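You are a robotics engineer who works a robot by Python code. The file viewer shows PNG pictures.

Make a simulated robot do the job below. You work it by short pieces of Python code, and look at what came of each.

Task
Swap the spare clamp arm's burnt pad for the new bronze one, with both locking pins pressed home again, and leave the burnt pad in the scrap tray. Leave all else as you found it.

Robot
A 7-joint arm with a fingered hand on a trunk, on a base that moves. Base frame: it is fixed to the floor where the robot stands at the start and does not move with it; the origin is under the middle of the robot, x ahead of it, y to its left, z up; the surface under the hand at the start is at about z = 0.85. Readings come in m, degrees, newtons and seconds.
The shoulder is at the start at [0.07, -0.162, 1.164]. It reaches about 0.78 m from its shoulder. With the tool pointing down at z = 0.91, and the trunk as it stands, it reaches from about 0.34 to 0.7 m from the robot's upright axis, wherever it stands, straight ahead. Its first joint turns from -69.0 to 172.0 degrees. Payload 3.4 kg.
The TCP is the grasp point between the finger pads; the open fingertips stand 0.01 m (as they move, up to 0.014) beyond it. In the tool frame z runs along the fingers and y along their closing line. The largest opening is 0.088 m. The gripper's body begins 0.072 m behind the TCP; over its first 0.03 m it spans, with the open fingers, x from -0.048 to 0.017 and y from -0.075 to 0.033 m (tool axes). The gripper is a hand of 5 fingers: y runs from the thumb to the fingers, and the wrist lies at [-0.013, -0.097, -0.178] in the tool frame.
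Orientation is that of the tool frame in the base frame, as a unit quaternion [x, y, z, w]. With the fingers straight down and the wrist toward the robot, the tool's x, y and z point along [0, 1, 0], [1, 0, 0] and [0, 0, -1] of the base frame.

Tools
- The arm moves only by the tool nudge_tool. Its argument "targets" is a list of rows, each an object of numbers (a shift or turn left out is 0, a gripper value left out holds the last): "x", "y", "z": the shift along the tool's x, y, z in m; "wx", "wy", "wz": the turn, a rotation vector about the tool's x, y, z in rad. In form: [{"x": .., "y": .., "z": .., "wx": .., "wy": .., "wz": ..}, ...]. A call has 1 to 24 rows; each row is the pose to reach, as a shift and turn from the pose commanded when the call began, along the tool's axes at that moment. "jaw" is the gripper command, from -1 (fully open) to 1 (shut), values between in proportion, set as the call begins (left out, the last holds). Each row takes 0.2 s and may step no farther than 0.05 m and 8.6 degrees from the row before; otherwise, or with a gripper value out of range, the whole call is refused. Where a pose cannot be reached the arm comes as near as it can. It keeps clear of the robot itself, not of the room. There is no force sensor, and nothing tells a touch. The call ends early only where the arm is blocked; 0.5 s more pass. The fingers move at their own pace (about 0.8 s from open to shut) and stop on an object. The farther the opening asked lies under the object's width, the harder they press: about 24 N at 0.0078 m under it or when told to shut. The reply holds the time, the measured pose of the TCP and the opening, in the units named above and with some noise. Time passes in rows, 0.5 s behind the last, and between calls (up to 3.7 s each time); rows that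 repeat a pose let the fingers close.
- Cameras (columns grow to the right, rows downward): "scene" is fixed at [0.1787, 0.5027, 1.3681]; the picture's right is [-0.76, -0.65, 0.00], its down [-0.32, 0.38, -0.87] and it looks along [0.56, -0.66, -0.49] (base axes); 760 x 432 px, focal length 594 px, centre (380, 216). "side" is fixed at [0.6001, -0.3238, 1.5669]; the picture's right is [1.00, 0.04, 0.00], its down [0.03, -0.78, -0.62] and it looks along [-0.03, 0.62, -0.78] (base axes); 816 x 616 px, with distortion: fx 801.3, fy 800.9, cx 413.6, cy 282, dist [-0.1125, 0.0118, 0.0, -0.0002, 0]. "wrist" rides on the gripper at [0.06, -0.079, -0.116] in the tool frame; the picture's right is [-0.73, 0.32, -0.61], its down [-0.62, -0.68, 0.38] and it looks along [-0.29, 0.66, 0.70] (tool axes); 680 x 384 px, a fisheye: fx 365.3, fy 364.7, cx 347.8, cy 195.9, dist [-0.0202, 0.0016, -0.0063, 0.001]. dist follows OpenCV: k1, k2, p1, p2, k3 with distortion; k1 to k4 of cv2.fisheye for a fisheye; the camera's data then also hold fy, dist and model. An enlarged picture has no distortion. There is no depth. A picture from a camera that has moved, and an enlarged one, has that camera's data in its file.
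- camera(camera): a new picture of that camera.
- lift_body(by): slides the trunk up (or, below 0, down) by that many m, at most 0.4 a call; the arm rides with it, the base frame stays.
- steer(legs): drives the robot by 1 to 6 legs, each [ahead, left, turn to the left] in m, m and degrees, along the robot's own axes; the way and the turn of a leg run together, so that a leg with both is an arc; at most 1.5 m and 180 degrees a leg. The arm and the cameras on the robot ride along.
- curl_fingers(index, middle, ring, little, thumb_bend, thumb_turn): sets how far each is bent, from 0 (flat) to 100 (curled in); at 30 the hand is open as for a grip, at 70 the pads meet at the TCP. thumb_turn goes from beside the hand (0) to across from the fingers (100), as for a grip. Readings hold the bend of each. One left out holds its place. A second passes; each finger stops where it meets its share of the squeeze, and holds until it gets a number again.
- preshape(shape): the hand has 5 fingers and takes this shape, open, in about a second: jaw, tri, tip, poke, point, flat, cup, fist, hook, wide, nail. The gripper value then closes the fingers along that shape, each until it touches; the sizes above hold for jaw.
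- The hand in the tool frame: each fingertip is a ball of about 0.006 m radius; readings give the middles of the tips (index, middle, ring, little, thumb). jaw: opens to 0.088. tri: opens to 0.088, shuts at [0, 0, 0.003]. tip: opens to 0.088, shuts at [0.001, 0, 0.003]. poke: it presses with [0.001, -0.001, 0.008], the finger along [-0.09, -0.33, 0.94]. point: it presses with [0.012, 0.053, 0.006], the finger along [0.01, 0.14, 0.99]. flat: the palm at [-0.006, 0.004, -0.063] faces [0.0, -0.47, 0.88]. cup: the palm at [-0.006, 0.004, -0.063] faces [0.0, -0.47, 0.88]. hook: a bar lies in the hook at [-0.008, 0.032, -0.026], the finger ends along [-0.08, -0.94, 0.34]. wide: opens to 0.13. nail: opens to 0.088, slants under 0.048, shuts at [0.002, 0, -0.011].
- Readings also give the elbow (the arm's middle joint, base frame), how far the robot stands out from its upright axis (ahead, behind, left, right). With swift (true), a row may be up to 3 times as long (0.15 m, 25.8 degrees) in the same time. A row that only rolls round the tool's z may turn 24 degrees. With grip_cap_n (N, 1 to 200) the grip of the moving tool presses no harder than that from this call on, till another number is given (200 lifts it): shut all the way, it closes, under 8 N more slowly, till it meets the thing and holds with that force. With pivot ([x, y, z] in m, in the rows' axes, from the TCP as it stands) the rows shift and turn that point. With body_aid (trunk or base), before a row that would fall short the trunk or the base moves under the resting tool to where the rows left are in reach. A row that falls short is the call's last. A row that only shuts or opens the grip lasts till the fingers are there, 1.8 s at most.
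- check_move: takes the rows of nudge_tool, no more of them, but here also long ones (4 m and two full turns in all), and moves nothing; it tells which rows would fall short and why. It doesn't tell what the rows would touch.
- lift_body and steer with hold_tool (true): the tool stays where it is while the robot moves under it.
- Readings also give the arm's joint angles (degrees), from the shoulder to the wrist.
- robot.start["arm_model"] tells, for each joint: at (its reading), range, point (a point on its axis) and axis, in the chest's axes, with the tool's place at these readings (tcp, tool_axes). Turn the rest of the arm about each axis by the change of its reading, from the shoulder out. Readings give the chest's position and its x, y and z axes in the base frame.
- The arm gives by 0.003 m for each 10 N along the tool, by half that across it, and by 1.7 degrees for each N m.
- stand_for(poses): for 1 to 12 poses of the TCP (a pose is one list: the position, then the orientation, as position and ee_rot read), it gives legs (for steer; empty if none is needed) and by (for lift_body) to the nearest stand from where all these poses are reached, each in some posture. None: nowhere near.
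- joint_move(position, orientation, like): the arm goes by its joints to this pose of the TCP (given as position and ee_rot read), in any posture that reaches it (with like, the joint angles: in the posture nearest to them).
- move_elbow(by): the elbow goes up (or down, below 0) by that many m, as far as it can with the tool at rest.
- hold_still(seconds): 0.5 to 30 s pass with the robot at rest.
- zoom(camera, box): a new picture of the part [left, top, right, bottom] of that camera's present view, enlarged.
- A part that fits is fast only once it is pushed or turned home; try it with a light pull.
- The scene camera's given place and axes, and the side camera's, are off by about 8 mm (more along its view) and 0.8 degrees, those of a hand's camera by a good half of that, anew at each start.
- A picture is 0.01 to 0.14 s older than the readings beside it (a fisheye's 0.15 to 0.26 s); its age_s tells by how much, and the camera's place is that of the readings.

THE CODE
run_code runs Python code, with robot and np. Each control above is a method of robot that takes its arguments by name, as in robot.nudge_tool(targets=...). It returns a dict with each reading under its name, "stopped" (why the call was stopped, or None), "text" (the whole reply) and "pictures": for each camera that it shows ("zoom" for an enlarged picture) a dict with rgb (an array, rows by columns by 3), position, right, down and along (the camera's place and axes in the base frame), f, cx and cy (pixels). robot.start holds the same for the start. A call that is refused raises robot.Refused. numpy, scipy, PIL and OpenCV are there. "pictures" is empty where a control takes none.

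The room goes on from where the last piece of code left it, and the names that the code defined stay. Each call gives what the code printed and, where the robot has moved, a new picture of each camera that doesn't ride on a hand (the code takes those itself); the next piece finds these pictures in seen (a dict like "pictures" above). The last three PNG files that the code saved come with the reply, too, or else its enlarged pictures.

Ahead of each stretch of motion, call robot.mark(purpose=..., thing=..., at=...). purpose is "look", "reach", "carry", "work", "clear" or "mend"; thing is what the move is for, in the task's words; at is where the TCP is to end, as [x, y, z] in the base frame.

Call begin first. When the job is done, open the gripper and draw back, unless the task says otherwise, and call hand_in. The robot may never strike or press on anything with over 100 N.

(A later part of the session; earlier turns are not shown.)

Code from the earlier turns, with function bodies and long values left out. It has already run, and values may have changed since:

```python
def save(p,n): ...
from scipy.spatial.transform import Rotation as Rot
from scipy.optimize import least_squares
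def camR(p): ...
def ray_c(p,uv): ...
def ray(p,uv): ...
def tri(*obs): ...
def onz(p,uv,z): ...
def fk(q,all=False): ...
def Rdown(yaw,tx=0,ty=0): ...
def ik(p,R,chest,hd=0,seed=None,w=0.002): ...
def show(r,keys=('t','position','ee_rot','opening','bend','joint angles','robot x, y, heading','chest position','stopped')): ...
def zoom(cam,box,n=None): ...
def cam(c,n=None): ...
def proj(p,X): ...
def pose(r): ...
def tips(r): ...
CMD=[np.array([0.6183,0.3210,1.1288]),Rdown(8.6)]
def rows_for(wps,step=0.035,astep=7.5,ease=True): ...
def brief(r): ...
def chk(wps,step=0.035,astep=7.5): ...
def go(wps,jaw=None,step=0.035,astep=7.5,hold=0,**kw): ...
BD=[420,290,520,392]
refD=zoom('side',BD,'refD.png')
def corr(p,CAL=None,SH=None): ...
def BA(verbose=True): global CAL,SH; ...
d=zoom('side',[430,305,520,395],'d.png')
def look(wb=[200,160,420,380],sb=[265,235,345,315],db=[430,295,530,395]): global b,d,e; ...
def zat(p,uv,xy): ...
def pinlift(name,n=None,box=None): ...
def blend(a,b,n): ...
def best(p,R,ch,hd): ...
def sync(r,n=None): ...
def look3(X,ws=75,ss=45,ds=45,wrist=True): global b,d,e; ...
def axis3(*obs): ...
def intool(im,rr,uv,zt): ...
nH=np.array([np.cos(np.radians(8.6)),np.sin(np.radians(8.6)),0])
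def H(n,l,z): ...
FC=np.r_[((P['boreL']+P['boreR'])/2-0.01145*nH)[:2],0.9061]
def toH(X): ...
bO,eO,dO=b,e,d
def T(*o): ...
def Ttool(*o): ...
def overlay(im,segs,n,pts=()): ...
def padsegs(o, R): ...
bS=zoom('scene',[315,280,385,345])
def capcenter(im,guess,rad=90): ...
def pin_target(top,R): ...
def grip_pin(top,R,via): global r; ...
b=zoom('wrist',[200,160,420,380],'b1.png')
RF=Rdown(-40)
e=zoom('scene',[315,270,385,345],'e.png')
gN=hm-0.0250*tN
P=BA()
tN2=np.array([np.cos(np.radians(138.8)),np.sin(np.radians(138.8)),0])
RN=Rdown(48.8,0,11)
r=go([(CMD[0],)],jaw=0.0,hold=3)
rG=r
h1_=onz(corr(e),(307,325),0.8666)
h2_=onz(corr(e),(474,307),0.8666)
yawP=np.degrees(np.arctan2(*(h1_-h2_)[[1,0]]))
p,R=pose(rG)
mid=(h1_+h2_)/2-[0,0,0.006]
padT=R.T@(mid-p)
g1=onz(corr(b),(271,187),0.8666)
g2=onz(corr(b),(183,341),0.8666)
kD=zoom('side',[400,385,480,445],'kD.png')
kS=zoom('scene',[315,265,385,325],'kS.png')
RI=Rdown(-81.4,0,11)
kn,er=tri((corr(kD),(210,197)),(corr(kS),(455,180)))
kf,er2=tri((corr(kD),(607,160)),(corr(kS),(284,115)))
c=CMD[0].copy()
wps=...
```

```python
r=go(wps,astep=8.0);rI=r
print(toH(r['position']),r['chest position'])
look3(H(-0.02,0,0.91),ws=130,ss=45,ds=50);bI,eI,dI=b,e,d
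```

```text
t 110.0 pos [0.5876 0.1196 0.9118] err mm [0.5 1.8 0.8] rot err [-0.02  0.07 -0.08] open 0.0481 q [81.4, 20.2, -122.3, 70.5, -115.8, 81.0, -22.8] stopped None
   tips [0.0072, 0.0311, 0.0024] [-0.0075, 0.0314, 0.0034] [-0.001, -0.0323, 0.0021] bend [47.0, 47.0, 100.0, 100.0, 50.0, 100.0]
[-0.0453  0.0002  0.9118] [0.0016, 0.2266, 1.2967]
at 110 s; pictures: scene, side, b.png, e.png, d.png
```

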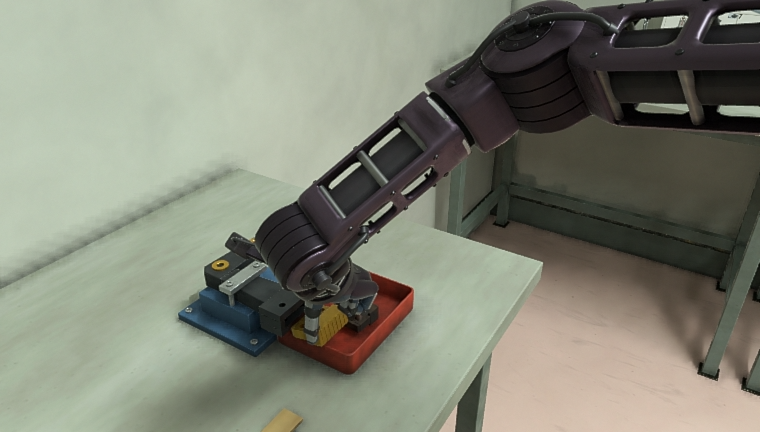

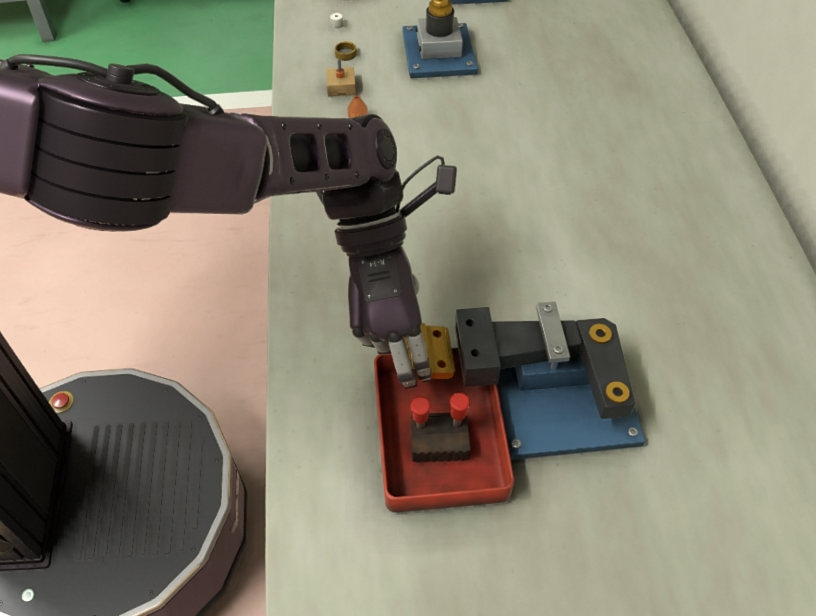

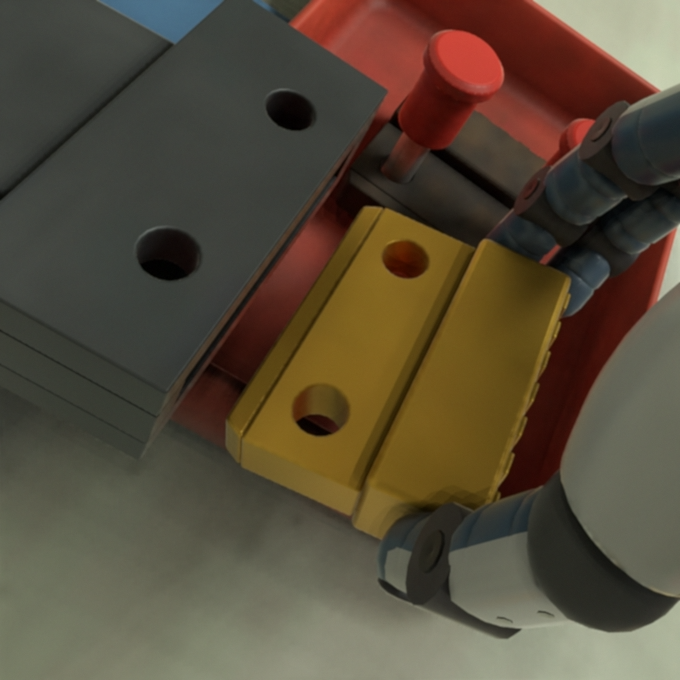

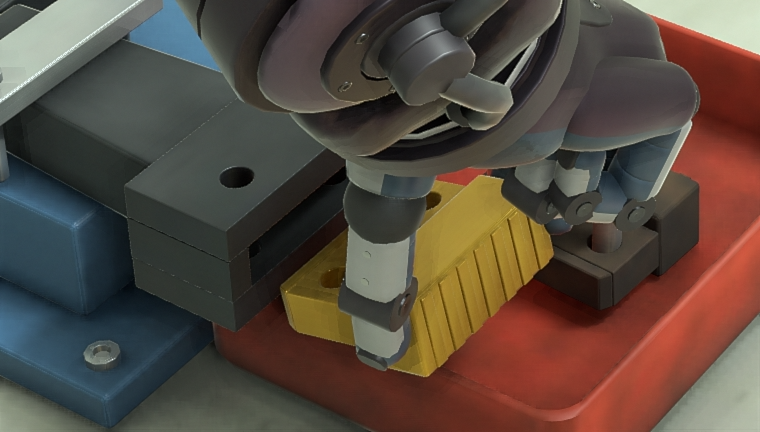

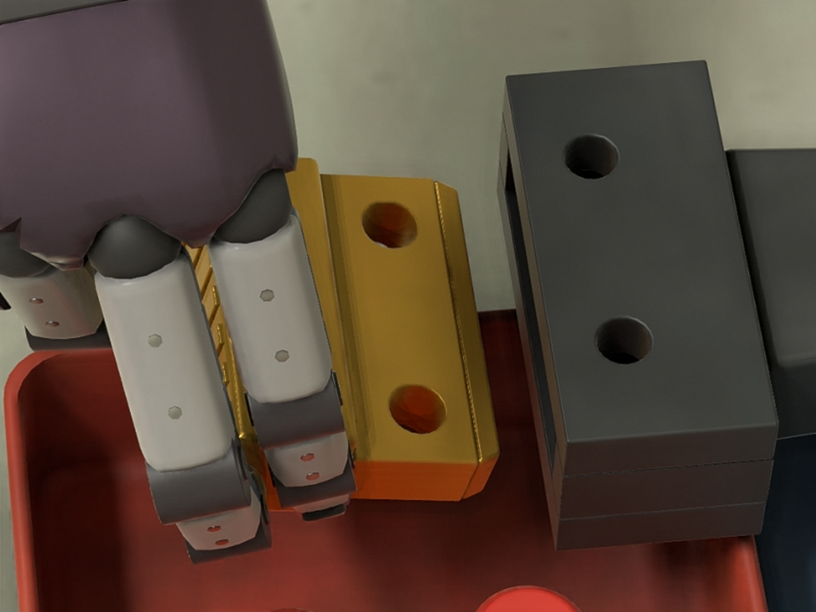

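```python
MP={'hL':(0,.018,.006),'hR':(0,-.018,.006),'sL':(.0092,.0277,.006),'sR':(.0092,-.0277,.006),'eL':(.0125,.026,.0055),'eR':(.0125,-.026,.0055),'sRb':(.0092,-.0277,-.006),'sLb':(.0092,.0277,-.006),'eLb':(.0125,.026,-.0055),
'shL':(-.0127,.0275,.0107),'shR':(-.0127,-.0275,.0107),'fLb':(-.0315,.0275,-.0107),'fR':(-.0315,-.0275,.0107),'fL':(-.0315,.0275,.0107)}
def wshift(im,obs):
    im=dict(im);im.pop('shot',None);q=corr(im)
    def f(x):
        qq=dict(q,position=q['position']+x);return np.r_[np.concatenate([proj(qq,P[k])[0]-uv for k,uv in obs]),x/0.002]
    s=least_squares(f,np.zeros(3),x_scale=0.001);print('wrist shift',(s.x*1000).round(1),s.fun[:-3].round(1))
    return dict(q,position=q['position']+s.x)
def Rhead(yaw,pitch,roll): return Rot.from_euler('ZYX',[8.6+yaw,pitch,roll],degrees=True).as_matrix()
def fitpad(obs,x0=(-0.02,0,0.905,0,0,0)):
    def f(x):
        o=H(*x[:3]);R=Rhead(*x[3:]);return np.concatenate([proj(q,o+R@np.array(MP[k]))[0]-uv for q,k,uv in obs])
    s=least_squares(f,x0,x_scale=[.001]*3+[1]*3,loss='soft_l1',f_scale=2);print('pad n,l,z',s.x[:3].round(4),'yaw,pitch(down+),roll',s.x[3:].round(2));print(s.fun.round(0).reshape(-1,2).tolist());return s.x
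FC=np.r_[((P['boreL']+P['boreR'])/2-0.01145*nH)[:2],0.9062];print(FC)
qw=wshift(bI,[('boreL',(168,253)),('boreR',(291,109)),('headFL',(167,392)),('headFR',(387,90))])
qd=corr(dI);qe=corr(eI)
x=fitpad([(qd,'hL',(389,224)),(qd,'hR',(417,409)),(qd,'sL',(434,181)),(qd,'sR',(479,461)),(qd,'eL',(457,189)),(qd,'eR',(498,456)),(qd,'sRb',(462,500)),(qd,'shL',(317,159)),
(qe,'eL',(281,287)),(qe,'fLb',(424,377)),(qe,'shR',(478,176)),(qw,'hL',(321,408)),(qw,'hR',(405,259)),(qw,'sL',(243,441)),(qw,'sR',(384,207)),(qw,'sLb',(241,466))])
xI=x
overlay(eI,padsegs(H(*x[:3]),Rhead(*x[3:])),'e.png');overlay(dI,padsegs(H(*x[:3]),Rhead(*x[3:])),'d.png')
p,R=pose(rI);print('pad in tool',R.T@(H(*x[:3])-p))
```

```text
[0.6325 0.126  0.9062]
wrist shift [-0.8  0.7 -0.2] [ 0.5 -0.3 -1.1 -0.3  0.1  0.3  0.5  0.3]
pad n,l,z [-0.0223  0.0017  0.8995] yaw,pitch(down+),roll [ 0.57 12.53  0.97]
[[1.0, 1.0], [1.0, -0.0], [2.0, -2.0], [2.0, 1.0], [-2.0, 1.0], [-0.0, -1.0], [-1.0, 1.0], [-1.0, -1.0], [-1.0, 1.0], [3.0, 1.0], [2.0, -1.0], [1.0, 2.0], [1.0, 0.0], [-1.0, -4.0], [-0.0, 1.0], [-1.0, 0.0]]
pad in tool [ 0.0204 -0.0013  0.0165]
at 110 s; pictures: e.png, d.png
```

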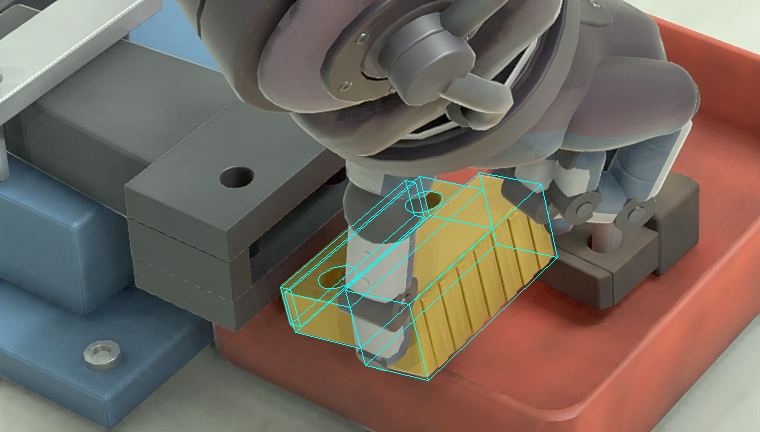

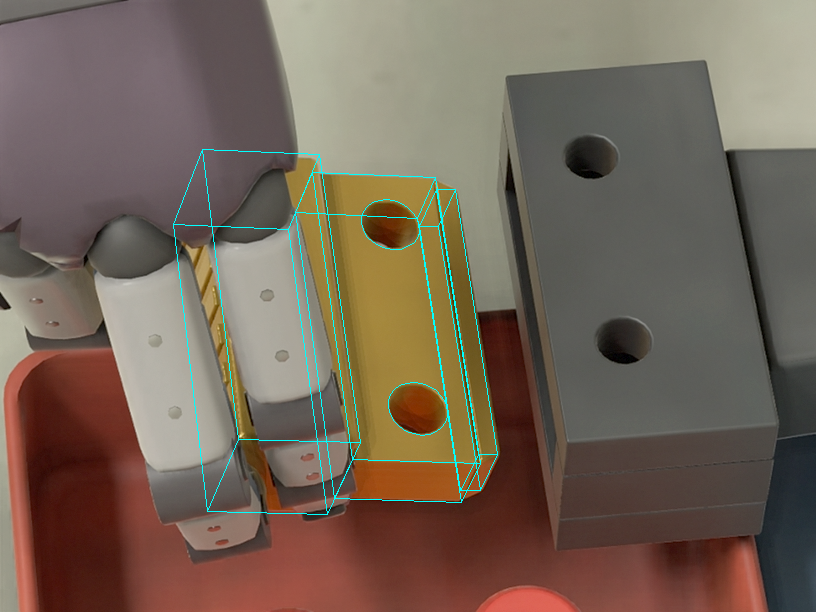

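```python
look3(H(-0.02,0,0.91),ws=130,ss=45,ds=50)
for A,B in((dI,d),(eI,e),(bI,b)):
    print(A['cx'],B['cx'],A['cy'],B['cy'],A['age_s'],B['age_s'],np.abs(A['rgb'].astype(float)-B['rgb']).mean())
blend(dI,d,'bl.png');blend(eI,e,'bl2.png')
print(cam('side')['r']['text'])
```

```text
246.5 246.5 -91.6 -91.6 0.089 0.089 0.8200411700627963
706.4 706.4 -249.6 -249.6 0.073 0.073 0.8028194038336582
511.5 511.3 232.8 235.5 0.185 0.185 3.089453575547866
taken
at 110 s; pictures: d.png, bl.png, bl2.png
```

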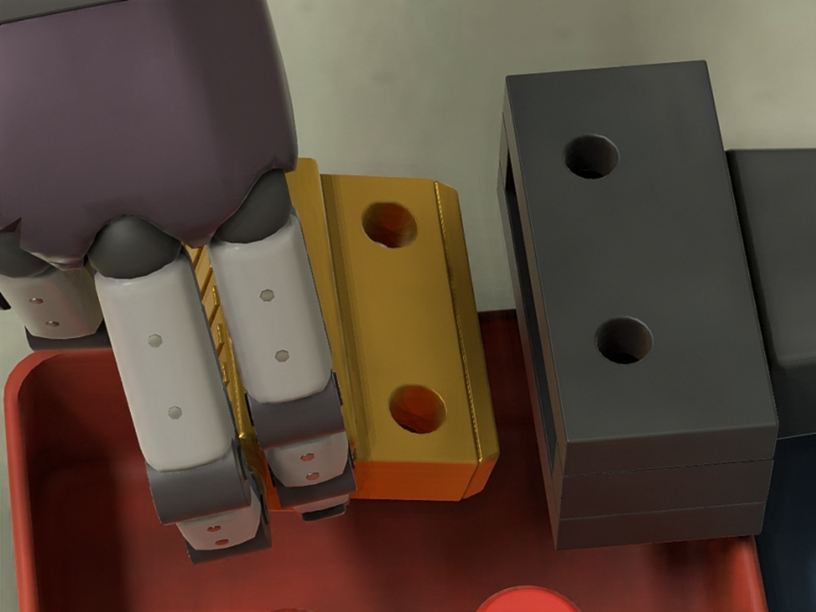

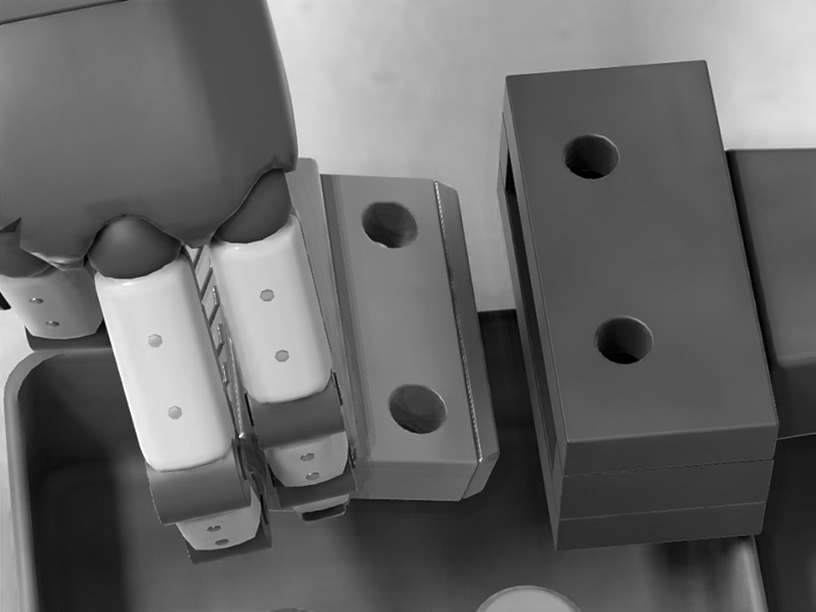

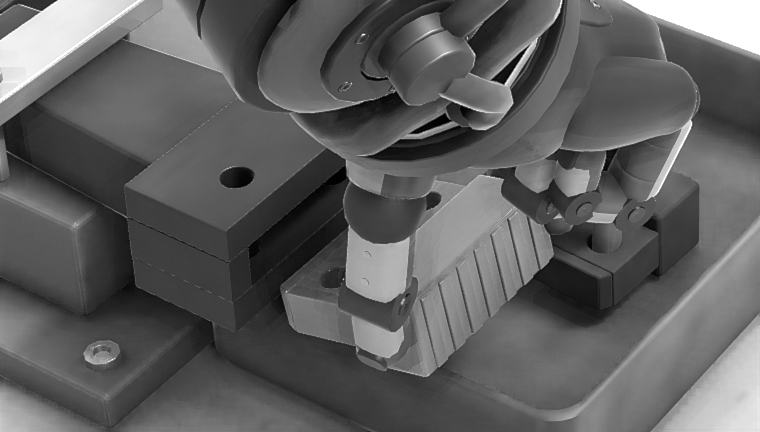

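```python
def pad_to(xnow,xt):
    o=H(*xnow[:3]);R=Rhead(*xnow[3:]);o2=H(*xt[:3]);R2=Rhead(*xt[3:]);dR=R2@R.T
    return o2+dR@(CMD[0]-o),dR@CMD[1]
pt,Rt=pad_to(xI,[-0.0170,0.0,0.9068,0,-0.8,0]);print(toH(pt),np.degrees(Rot.from_matrix(CMD[1].T@Rt).as_rotvec()))
chk([(pt,Rt)]);chk([(pt,Rt),(pt+0.028*nH,None)])
r=go([(pt,Rt)]);rI=r
look3(H(-0.015,0,0.91),ws=130,ss=42,ds=48);bI,eI,dI=b,e,d
xg=[-0.0170,0.0,0.9068,0,-0.8,0]
overlay(eI,padsegs(H(*xg[:3]),Rhead(*xg[3:])),'e.png')
```

```text
[-0.0429 -0.0026  0.9126] [-0.972  13.3382  0.2858]
2 every row is in reach
fingertips at the last pose, as now bent (base frame): [[0.602, 0.089, 0.913], [0.59, 0.087, 0.908], [0.548, 0.118, 0.954], [0.538, 0.117, 0.954], [0.586, 0.15, 0.91]]
3 every row is in reach
fingertips at the last pose, as now bent (base frame): [[0.63, 0.093, 0.914], [0.617, 0.091, 0.908], [0.576, 0.122, 0.954], [0.565, 0.121, 0.954], [0.613, 0.155, 0.91]]
t 111.0 pos [0.5895 0.1198 0.9113] err mm [-1.   2.8 -1.3] rot err [ 0.1  -0.26  0.37] open 0.0481 q [81.1, 22.2, -125.3, 79.4, -128.6, 80.4, -4.8] stopped None
   tips [0.0072, 0.0311, 0.0024] [-0.0078, 0.0311, 0.0032] [-0.0014, -0.0317, 0.0029] bend [47.0, 47.0, 100.0, 100.0, 49.0, 100.0]
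at 111 s; pictures: scene, side, b.png, d.png, e.png
```

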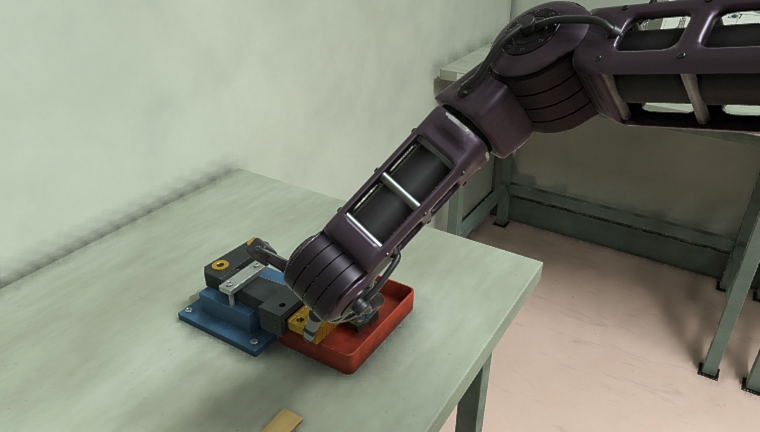

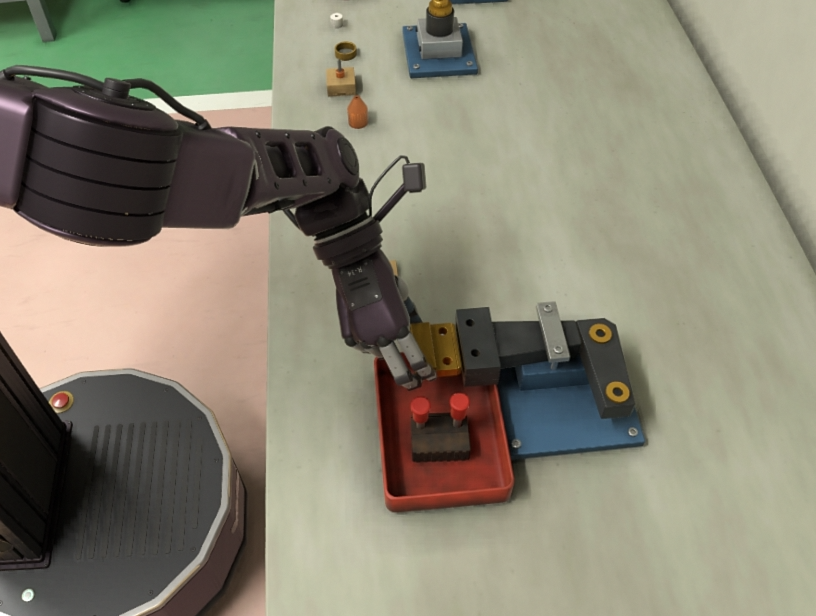

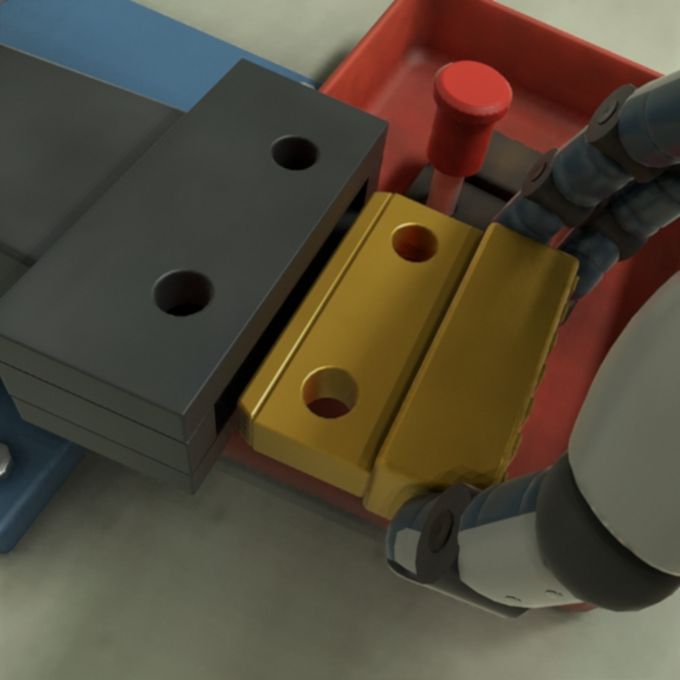

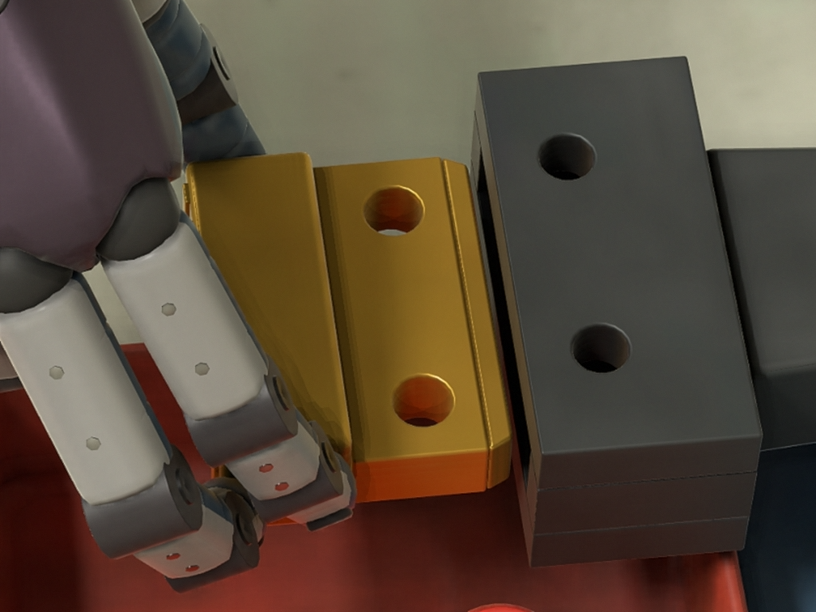

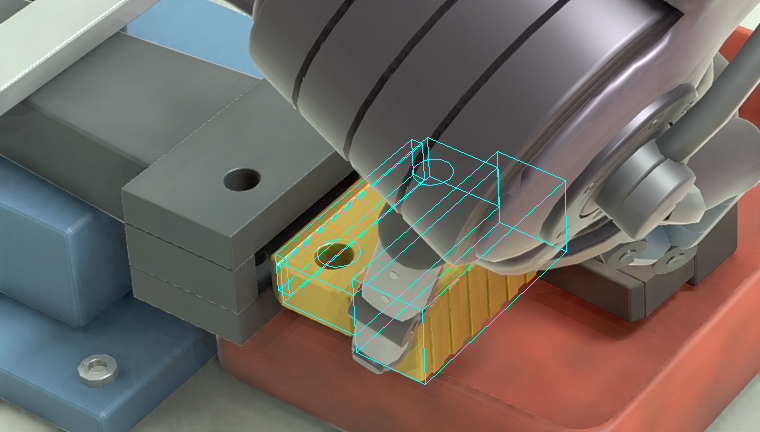

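```python
qw=wshift(bI,[('boreL',(183,292)),('boreR',(295,153)),('headFL',(183,416)),('headFR',(388,125))])
qd=corr(dI);qe=corr(eI)
x=fitpad([(qd,'hL',(394,210)),(qd,'hR',(423.5,400)),(qd,'sL',(440,158)),(qd,'sR',(486,451)),(qd,'eL',(464,163)),(qd,'eR',(509,438)),(qd,'sRb',(484,490)),(qd,'shL',(308,153)),(qd,'fL',(188,165)),
(qe,'hL',(334,255)),(qe,'eL',(271,259)),(qe,'fLb',(425,383)),(qw,'hL',(330,391)),(qw,'hR',(414,243)),(qw,'sL',(251,418)),(qw,'sR',(396,194)),(qw,'sLb',(252,445))],xg)
xI=x
def onface(q,uv):
    o,dv=ray(q,uv);t=((FC-o)@nH)/(dv@nH);return toH(o+t*dv).round(4)
print('slot L top/bot',onface(corr(eO),(243,242)),onface(corr(eO),(245,281)),onface(qw,(214,406)),onface(qw,(217,435)))
print('slot R top/bot',onface(corr(bS),(172,101)) )
print('head corners',toH(P['headFL']),toH(P['headFR']))
print('bores in side',proj(qd,[P['boreL'],P['boreR']]).round(1),proj(qe,[P['boreL']]).round(1))
```

```text
wrist shift [-1.3 -1.   1.1] [ 0.4  0.9 -0.9  0.2  0.5 -0.1 -0.2 -1.3]
pad n,l,z [-0.0158 -0.      0.9058] yaw,pitch(down+),roll [-0.06 -0.59 -0.78]
[[-1.0, 1.0], [-2.0, 0.0], [2.0, -0.0], [3.0, -3.0], [0.0, 3.0], [-0.0, 1.0], [2.0, 1.0], [-1.0, -1.0], [1.0, -3.0], [1.0, 1.0], [1.0, -2.0], [-4.0, 0.0], [1.0, 1.0], [1.0, 1.0], [1.0, -0.0], [-2.0, -1.0], [-0.0, 1.0]]
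slot L top/bot [-0.      0.0285  0.9122] [0.     0.0291 0.9   ] [-0.      0.0282  0.9107] [-0.      0.028   0.8986]
slot R top/bot [ 0.     -0.0387  0.9053]
head corners [-0.0003  0.036   0.9225] [-0.0002 -0.0357  0.9224]
bores in side [[567.3 157. ]
 [602.4 348.3]] [[241.7 178.8]]
at 111 s; pictures: none, as the robot has not moved
```

```python
robot.mark(purpose='work',thing='new bronze pad',at=[float(v) for v in H(-0.0137,0,0.911)])
pt,Rt=pad_to(xI,[-0.0150,0.0,0.9063,0,-0.4,-0.2])
r=go([(pt,Rt),(pt+0.006*nH,None,0.002),(pt+0.014*nH,None,0.003)]);rI=r
print(toH(r['position']))
look3(H(-0.010,0,0.91),ws=130,ss=42,ds=48);bI,eI,dI=b,e,d
xg=[-0.001,0.0,0.9062,0,0,0]
overlay(eI,padsegs(H(*xg[:3]),Rhead(*xg[3:])),'e.png');overlay(dI,padsegs(H(*xg[:3]),Rhead(*xg[3:])),'d.png')
```

```text
t 112.8 pos [0.6051 0.122  0.9126] err mm [-0.1  2.8 -0.6] rot err [-0.12  0.09 -0.33] open 0.0479 q [80.8, 20.9, -124.3, 74.4, -126.9, 78.7, -8.4] stopped None
   tips [0.0072, 0.0311, 0.0024] [-0.0078, 0.0311, 0.0032] [-0.001, -0.0313, 0.0015] bend [47.0, 47.0, 100.0, 100.0, 49.0, 100.0]
[-0.0277  0.0002  0.9126]
at 113 s; pictures: scene, side, b.png, e.png, d.png
```

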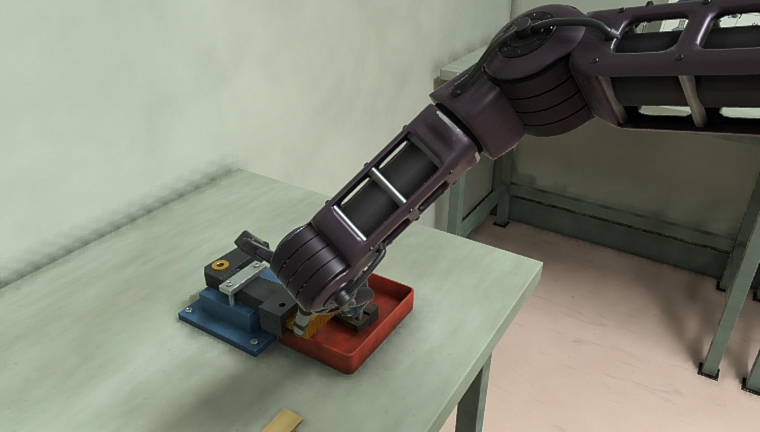

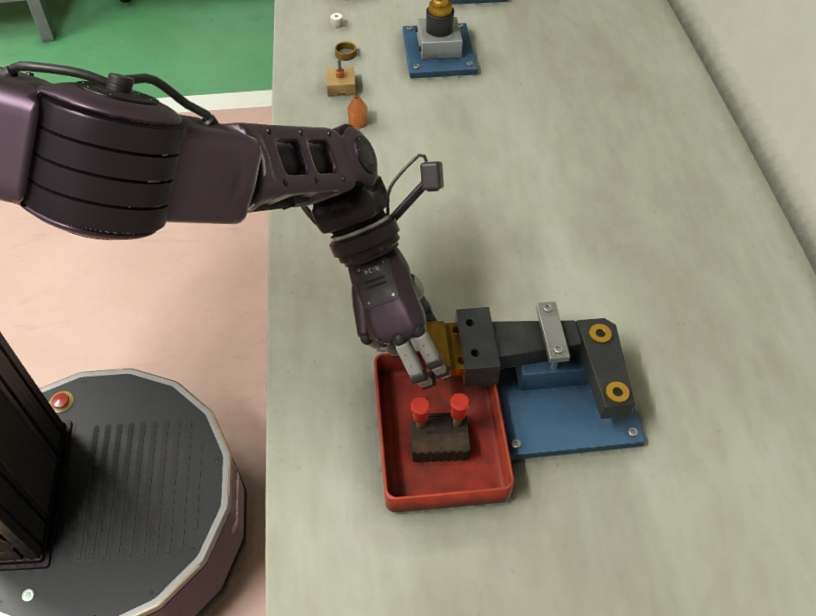

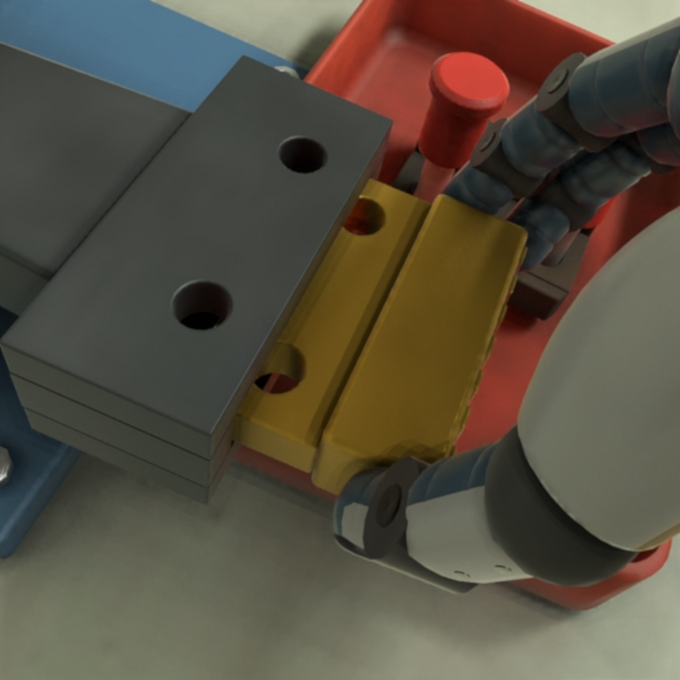

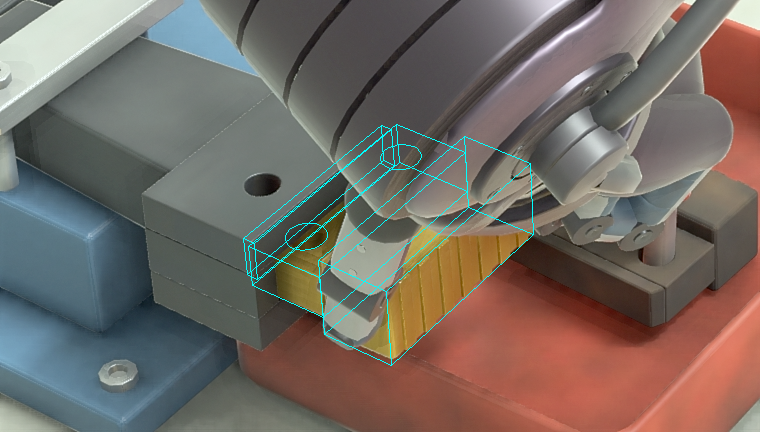

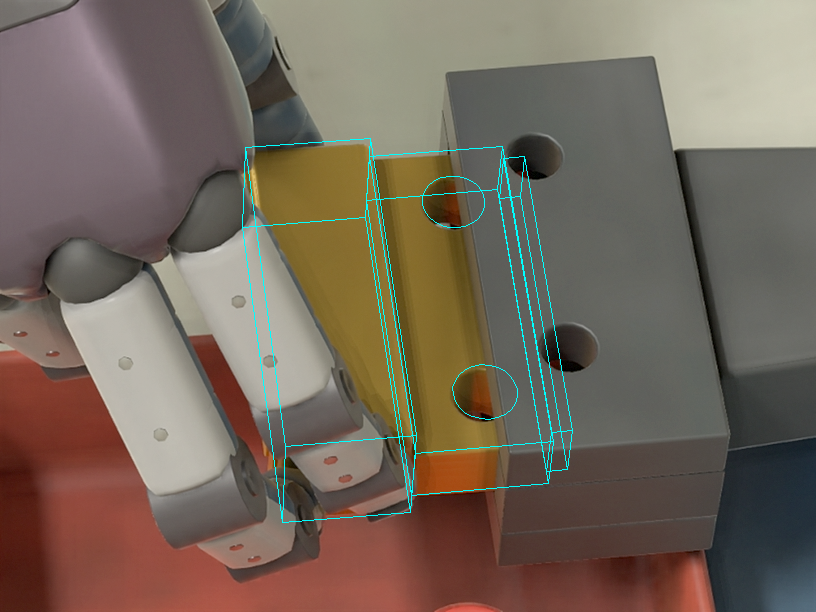

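```python
c=CMD[0].copy()
r=go([(c+0.009*nH,None,0.0045),(c+0.0142*nH,None,0.002)]);rI=r
print(toH(r['position']),toH(CMD[0]))
look3(H(0.002,0,0.915),ws=110,ss=42,ds=44);bI,eI,dI=b,e,d
xg=[0.0115,0.0,0.9062,0,0,0]
overlay(eI,padsegs(H(*xg[:3]),Rhead(*xg[3:])),'e.png');overlay(dI,padsegs(H(*xg[:3]),Rhead(*xg[3:]))[:6],'d.png')
```

```text
t 114.3 pos [0.6185 0.1232 0.9138] err mm [-0.7  1.9  0.6] rot err [-0.12  0.09 -0.33] open 0.0479 q [80.2, 19.5, -123.8, 69.8, -126.1, 77.2, -11.2] stopped None
   tips [0.0072, 0.0311, 0.0024] [-0.0078, 0.0311, 0.0032] [-0.001, -0.0313, 0.0015] bend [47.0, 47.0, 100.0, 100.0, 49.0, 100.0]
[-0.0143 -0.0006  0.9138] [-0.0139 -0.0026  0.9132]
at 114 s; pictures: scene, side, b.png, e.png, d.png
```

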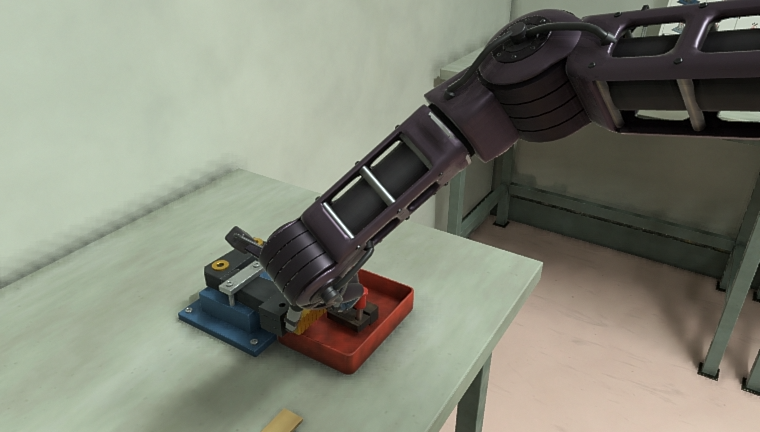

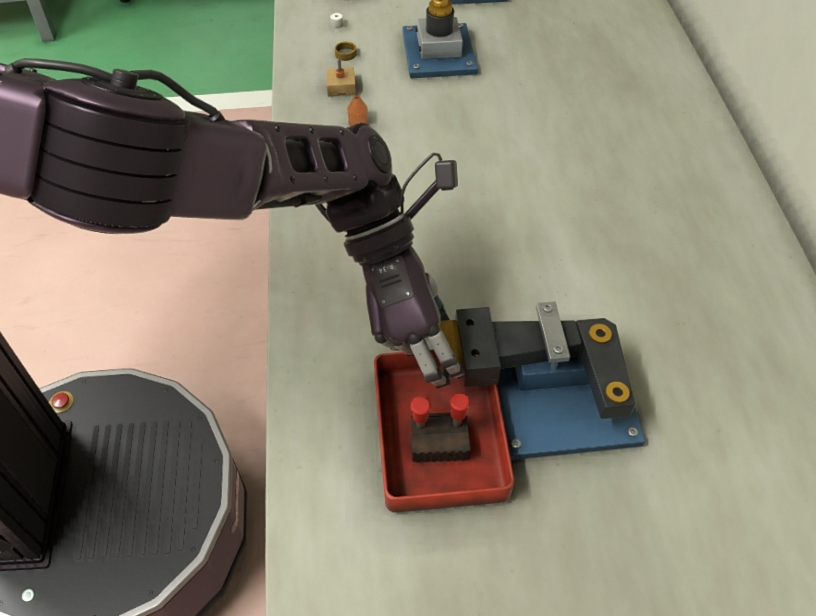

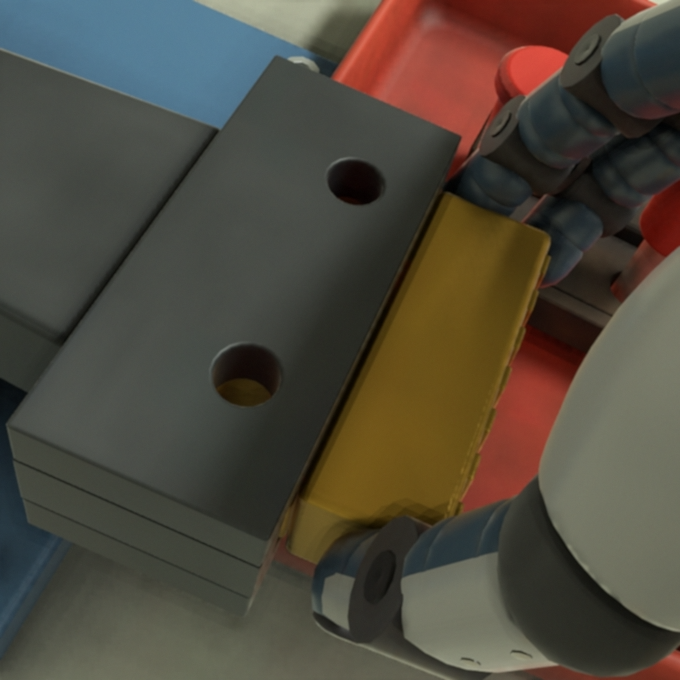

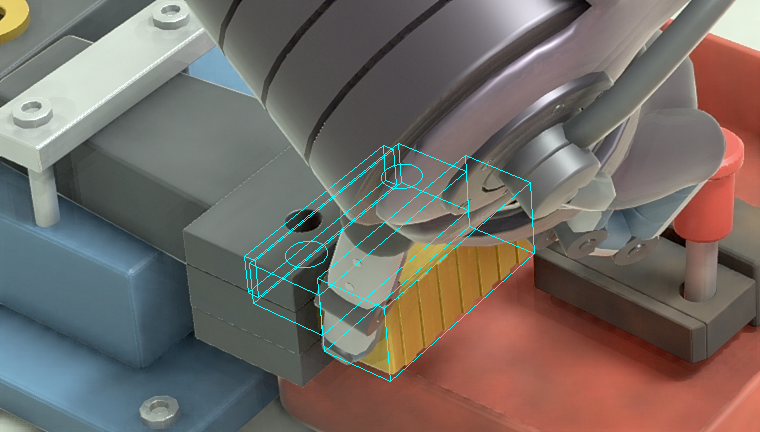

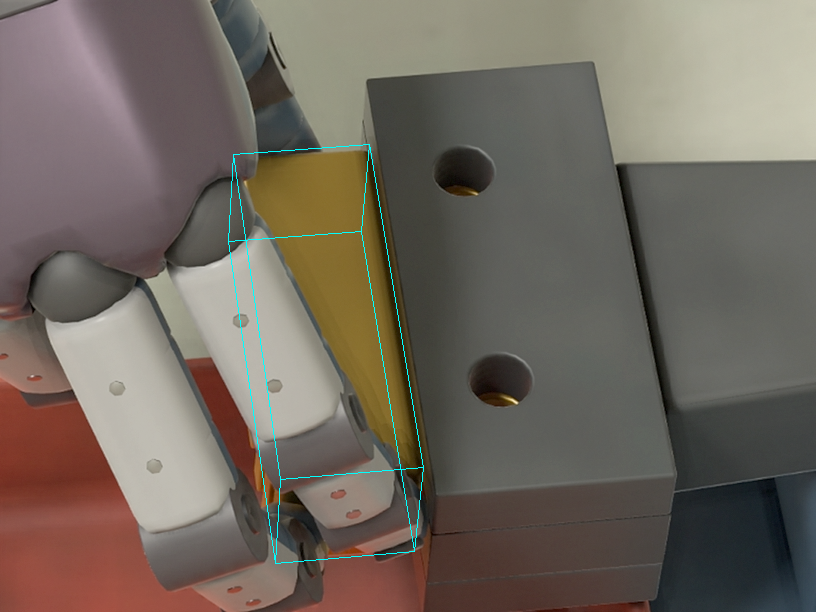

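```python
c=CMD[0].copy()
r=go([(c+0.0014*nH,None)]);print(toH(r['position']))
d0=zoom('side',BD,'d0.png');d0['cam']='side'
robot.mark(purpose='clear',thing='new bronze pad',at=[float(v) for v in H(-0.025,0,0.95)])
r=go([(c+0.0005*nH,),(c+0.0005*nH,),(c,),(c-0.004*nH+[0,0,0.008],None,0.01),(c-0.012*nH+[0,0,0.040],None,0.018)],jaw=-0.40)
d1=zoom('side',BD,'d1.png');d1['cam']='side';b=zoom('wrist',[130,150,390,384],'b.png')
blend(refD,d1,'bl.png')
```

```text
t 114.8 pos [0.6189 0.1234 0.9133] err mm [-1.7  1.9  0.1] rot err [-0.12  0.09 -0.33] open 0.0479 q [80.1, 19.3, -123.8, 69.3, -126.0, 77.0, -11.5] stopped None
   tips [0.0072, 0.0311, 0.0024] [-0.0073, 0.0317, 0.0033] [-0.001, -0.0313, 0.0015] bend [47.0, 47.0, 100.0, 100.0, 49.0, 100.0]
[-0.0139 -0.0005  0.9133]
t 117.2 pos [0.6077 0.1203 0.953 ] err mm [ 0.4  0.8 -0.2] rot err [-0.   -0.01 -0.31] open 0.062 q [89.5, 21.2, -129.9, 80.5, -120.5, 78.4, -6.9] stopped None
   tips [0.0069, 0.0365, 0.0034] [-0.0066, 0.0376, 0.0042] [-0.0006, -0.0379, 0.003] bend [42.0, 41.0, 95.0, 96.0, 42.0, 99.0]
at 117 s; pictures: scene, side, d1.png, b.png, bl.png
```

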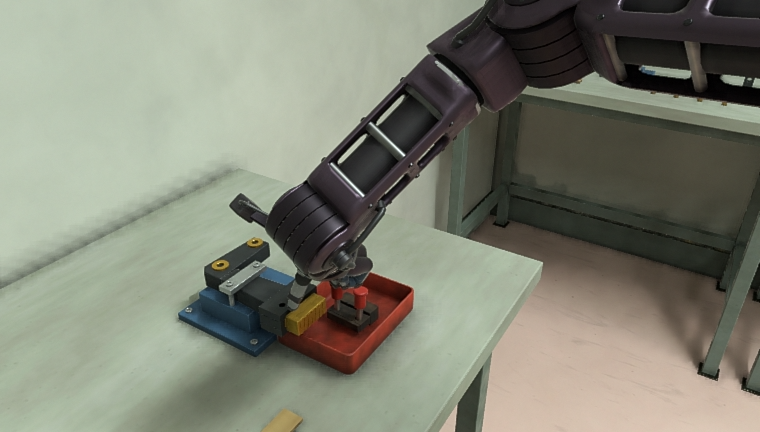

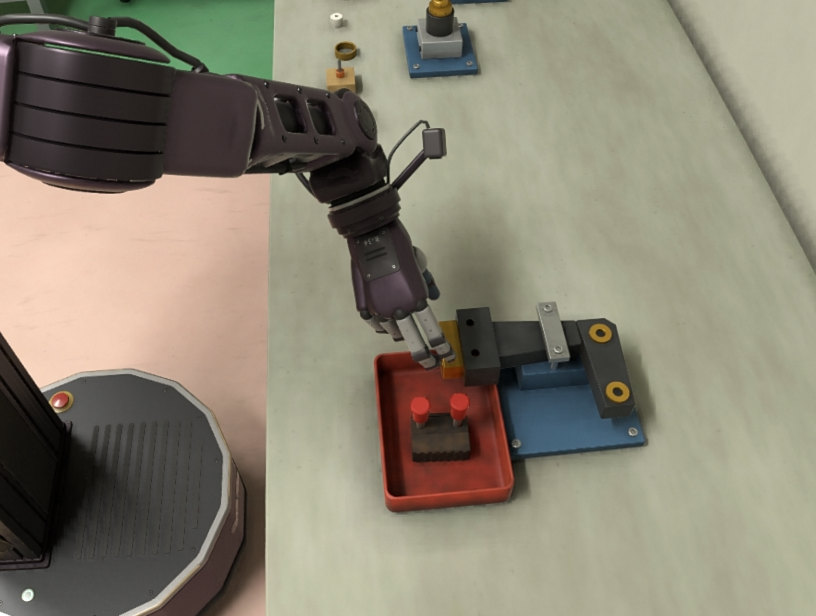

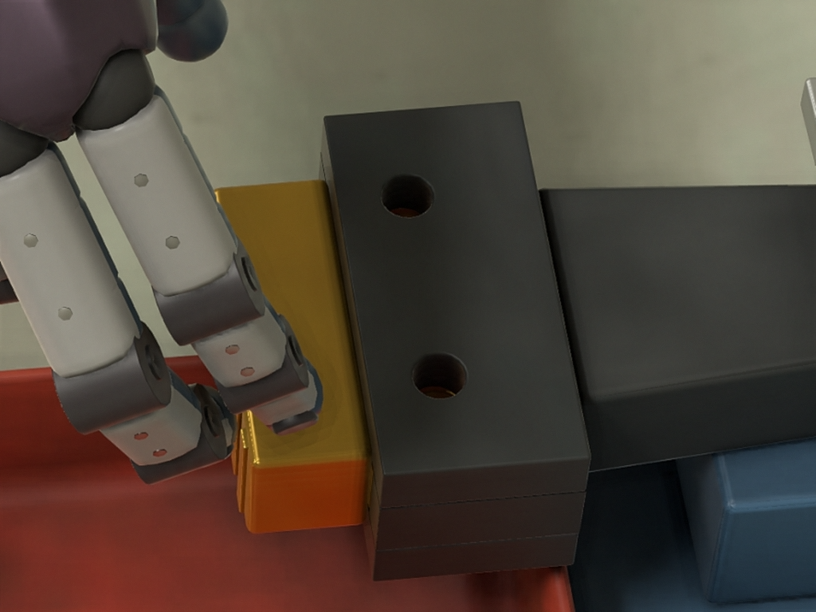

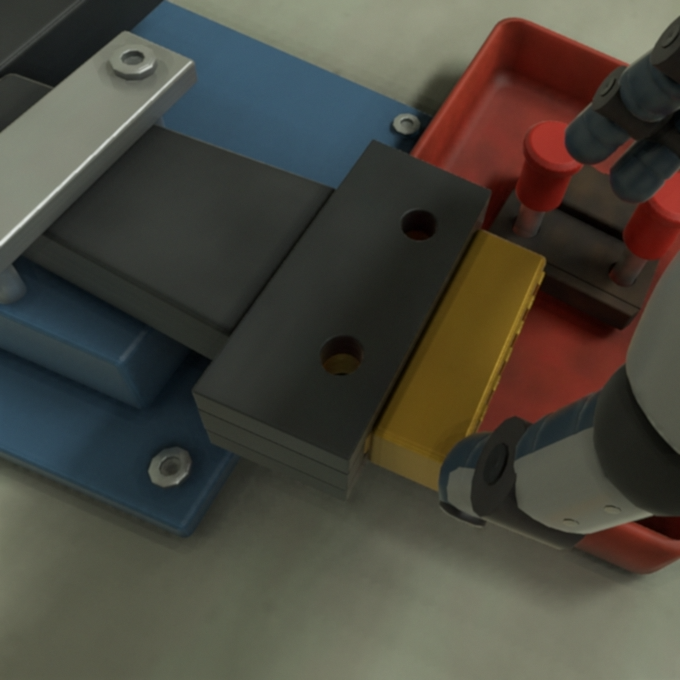

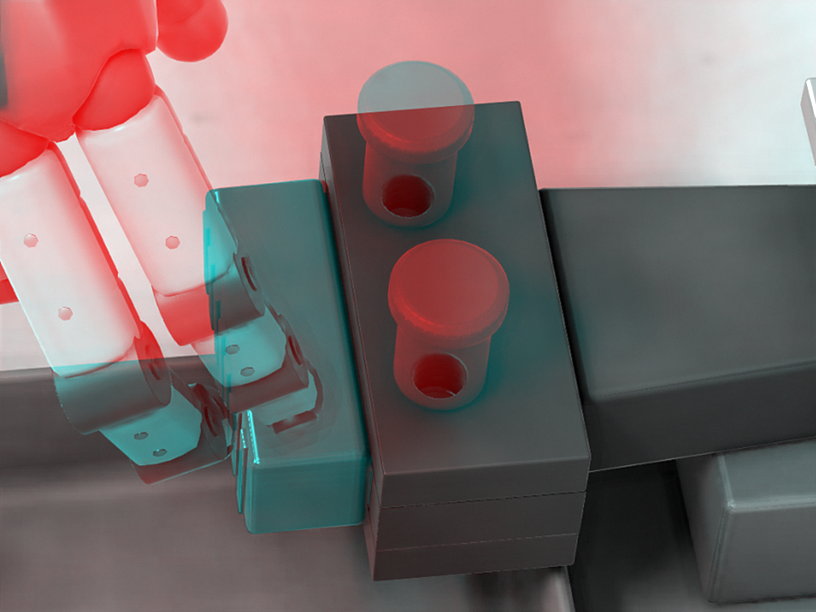

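```python
kD=zoom('side',[400,385,480,445],'kD.png');kD['cam']='side'
robot.mark(purpose='reach',thing='locking pin',at=[float(kf[0]),float(kf[1]),0.9065])
OFF=np.array([0.0,0.0023,0.0002])
grip_pin(kf,RF,[(H(-0.018,-0.04,0.955),Rdown(-52,0,7))])
b=zoom('wrist',[200,160,420,380],'b1.png');e=zoom('scene',[305,260,385,340],'e1.png')
```

```text
t 119.6 pos [0.6319 0.0597 0.9069] err mm [0.7 1.4 0.7] rot err [-0.05  0.1   0.05] open 0.0311 q [87.2, 30.5, -129.5, 71.8, -123.2, 57.7, -65.9] stopped None
   tips [0.0066, 0.0226, 0.0028] [-0.007, 0.0201, 0.0029] [0.0, -0.0219, 0.0014] bend [56.0, 56.0, 95.0, 96.0, 56.0, 100.0]
tool err [-0.0002  0.0011 -0.0005]
t 121.4 pos [0.6319 0.0597 0.9072] err mm [0.7 1.4 1. ] rot err [-0.1  -0.05  0.05] open 0.011 q [87.2, 30.5, -129.5, 71.8, -123.2, 57.8, -65.8] stopped None
   tips [0.008, 0.0125, 0.0029] [-0.0084, 0.0094, 0.0023] [-0.0002, -0.009, 0.0023] bend [65.0, 69.0, 100.0, 100.0, 66.0, 100.0]
at 121 s; pictures: scene, side, kD.png, b1.png, e1.png
```

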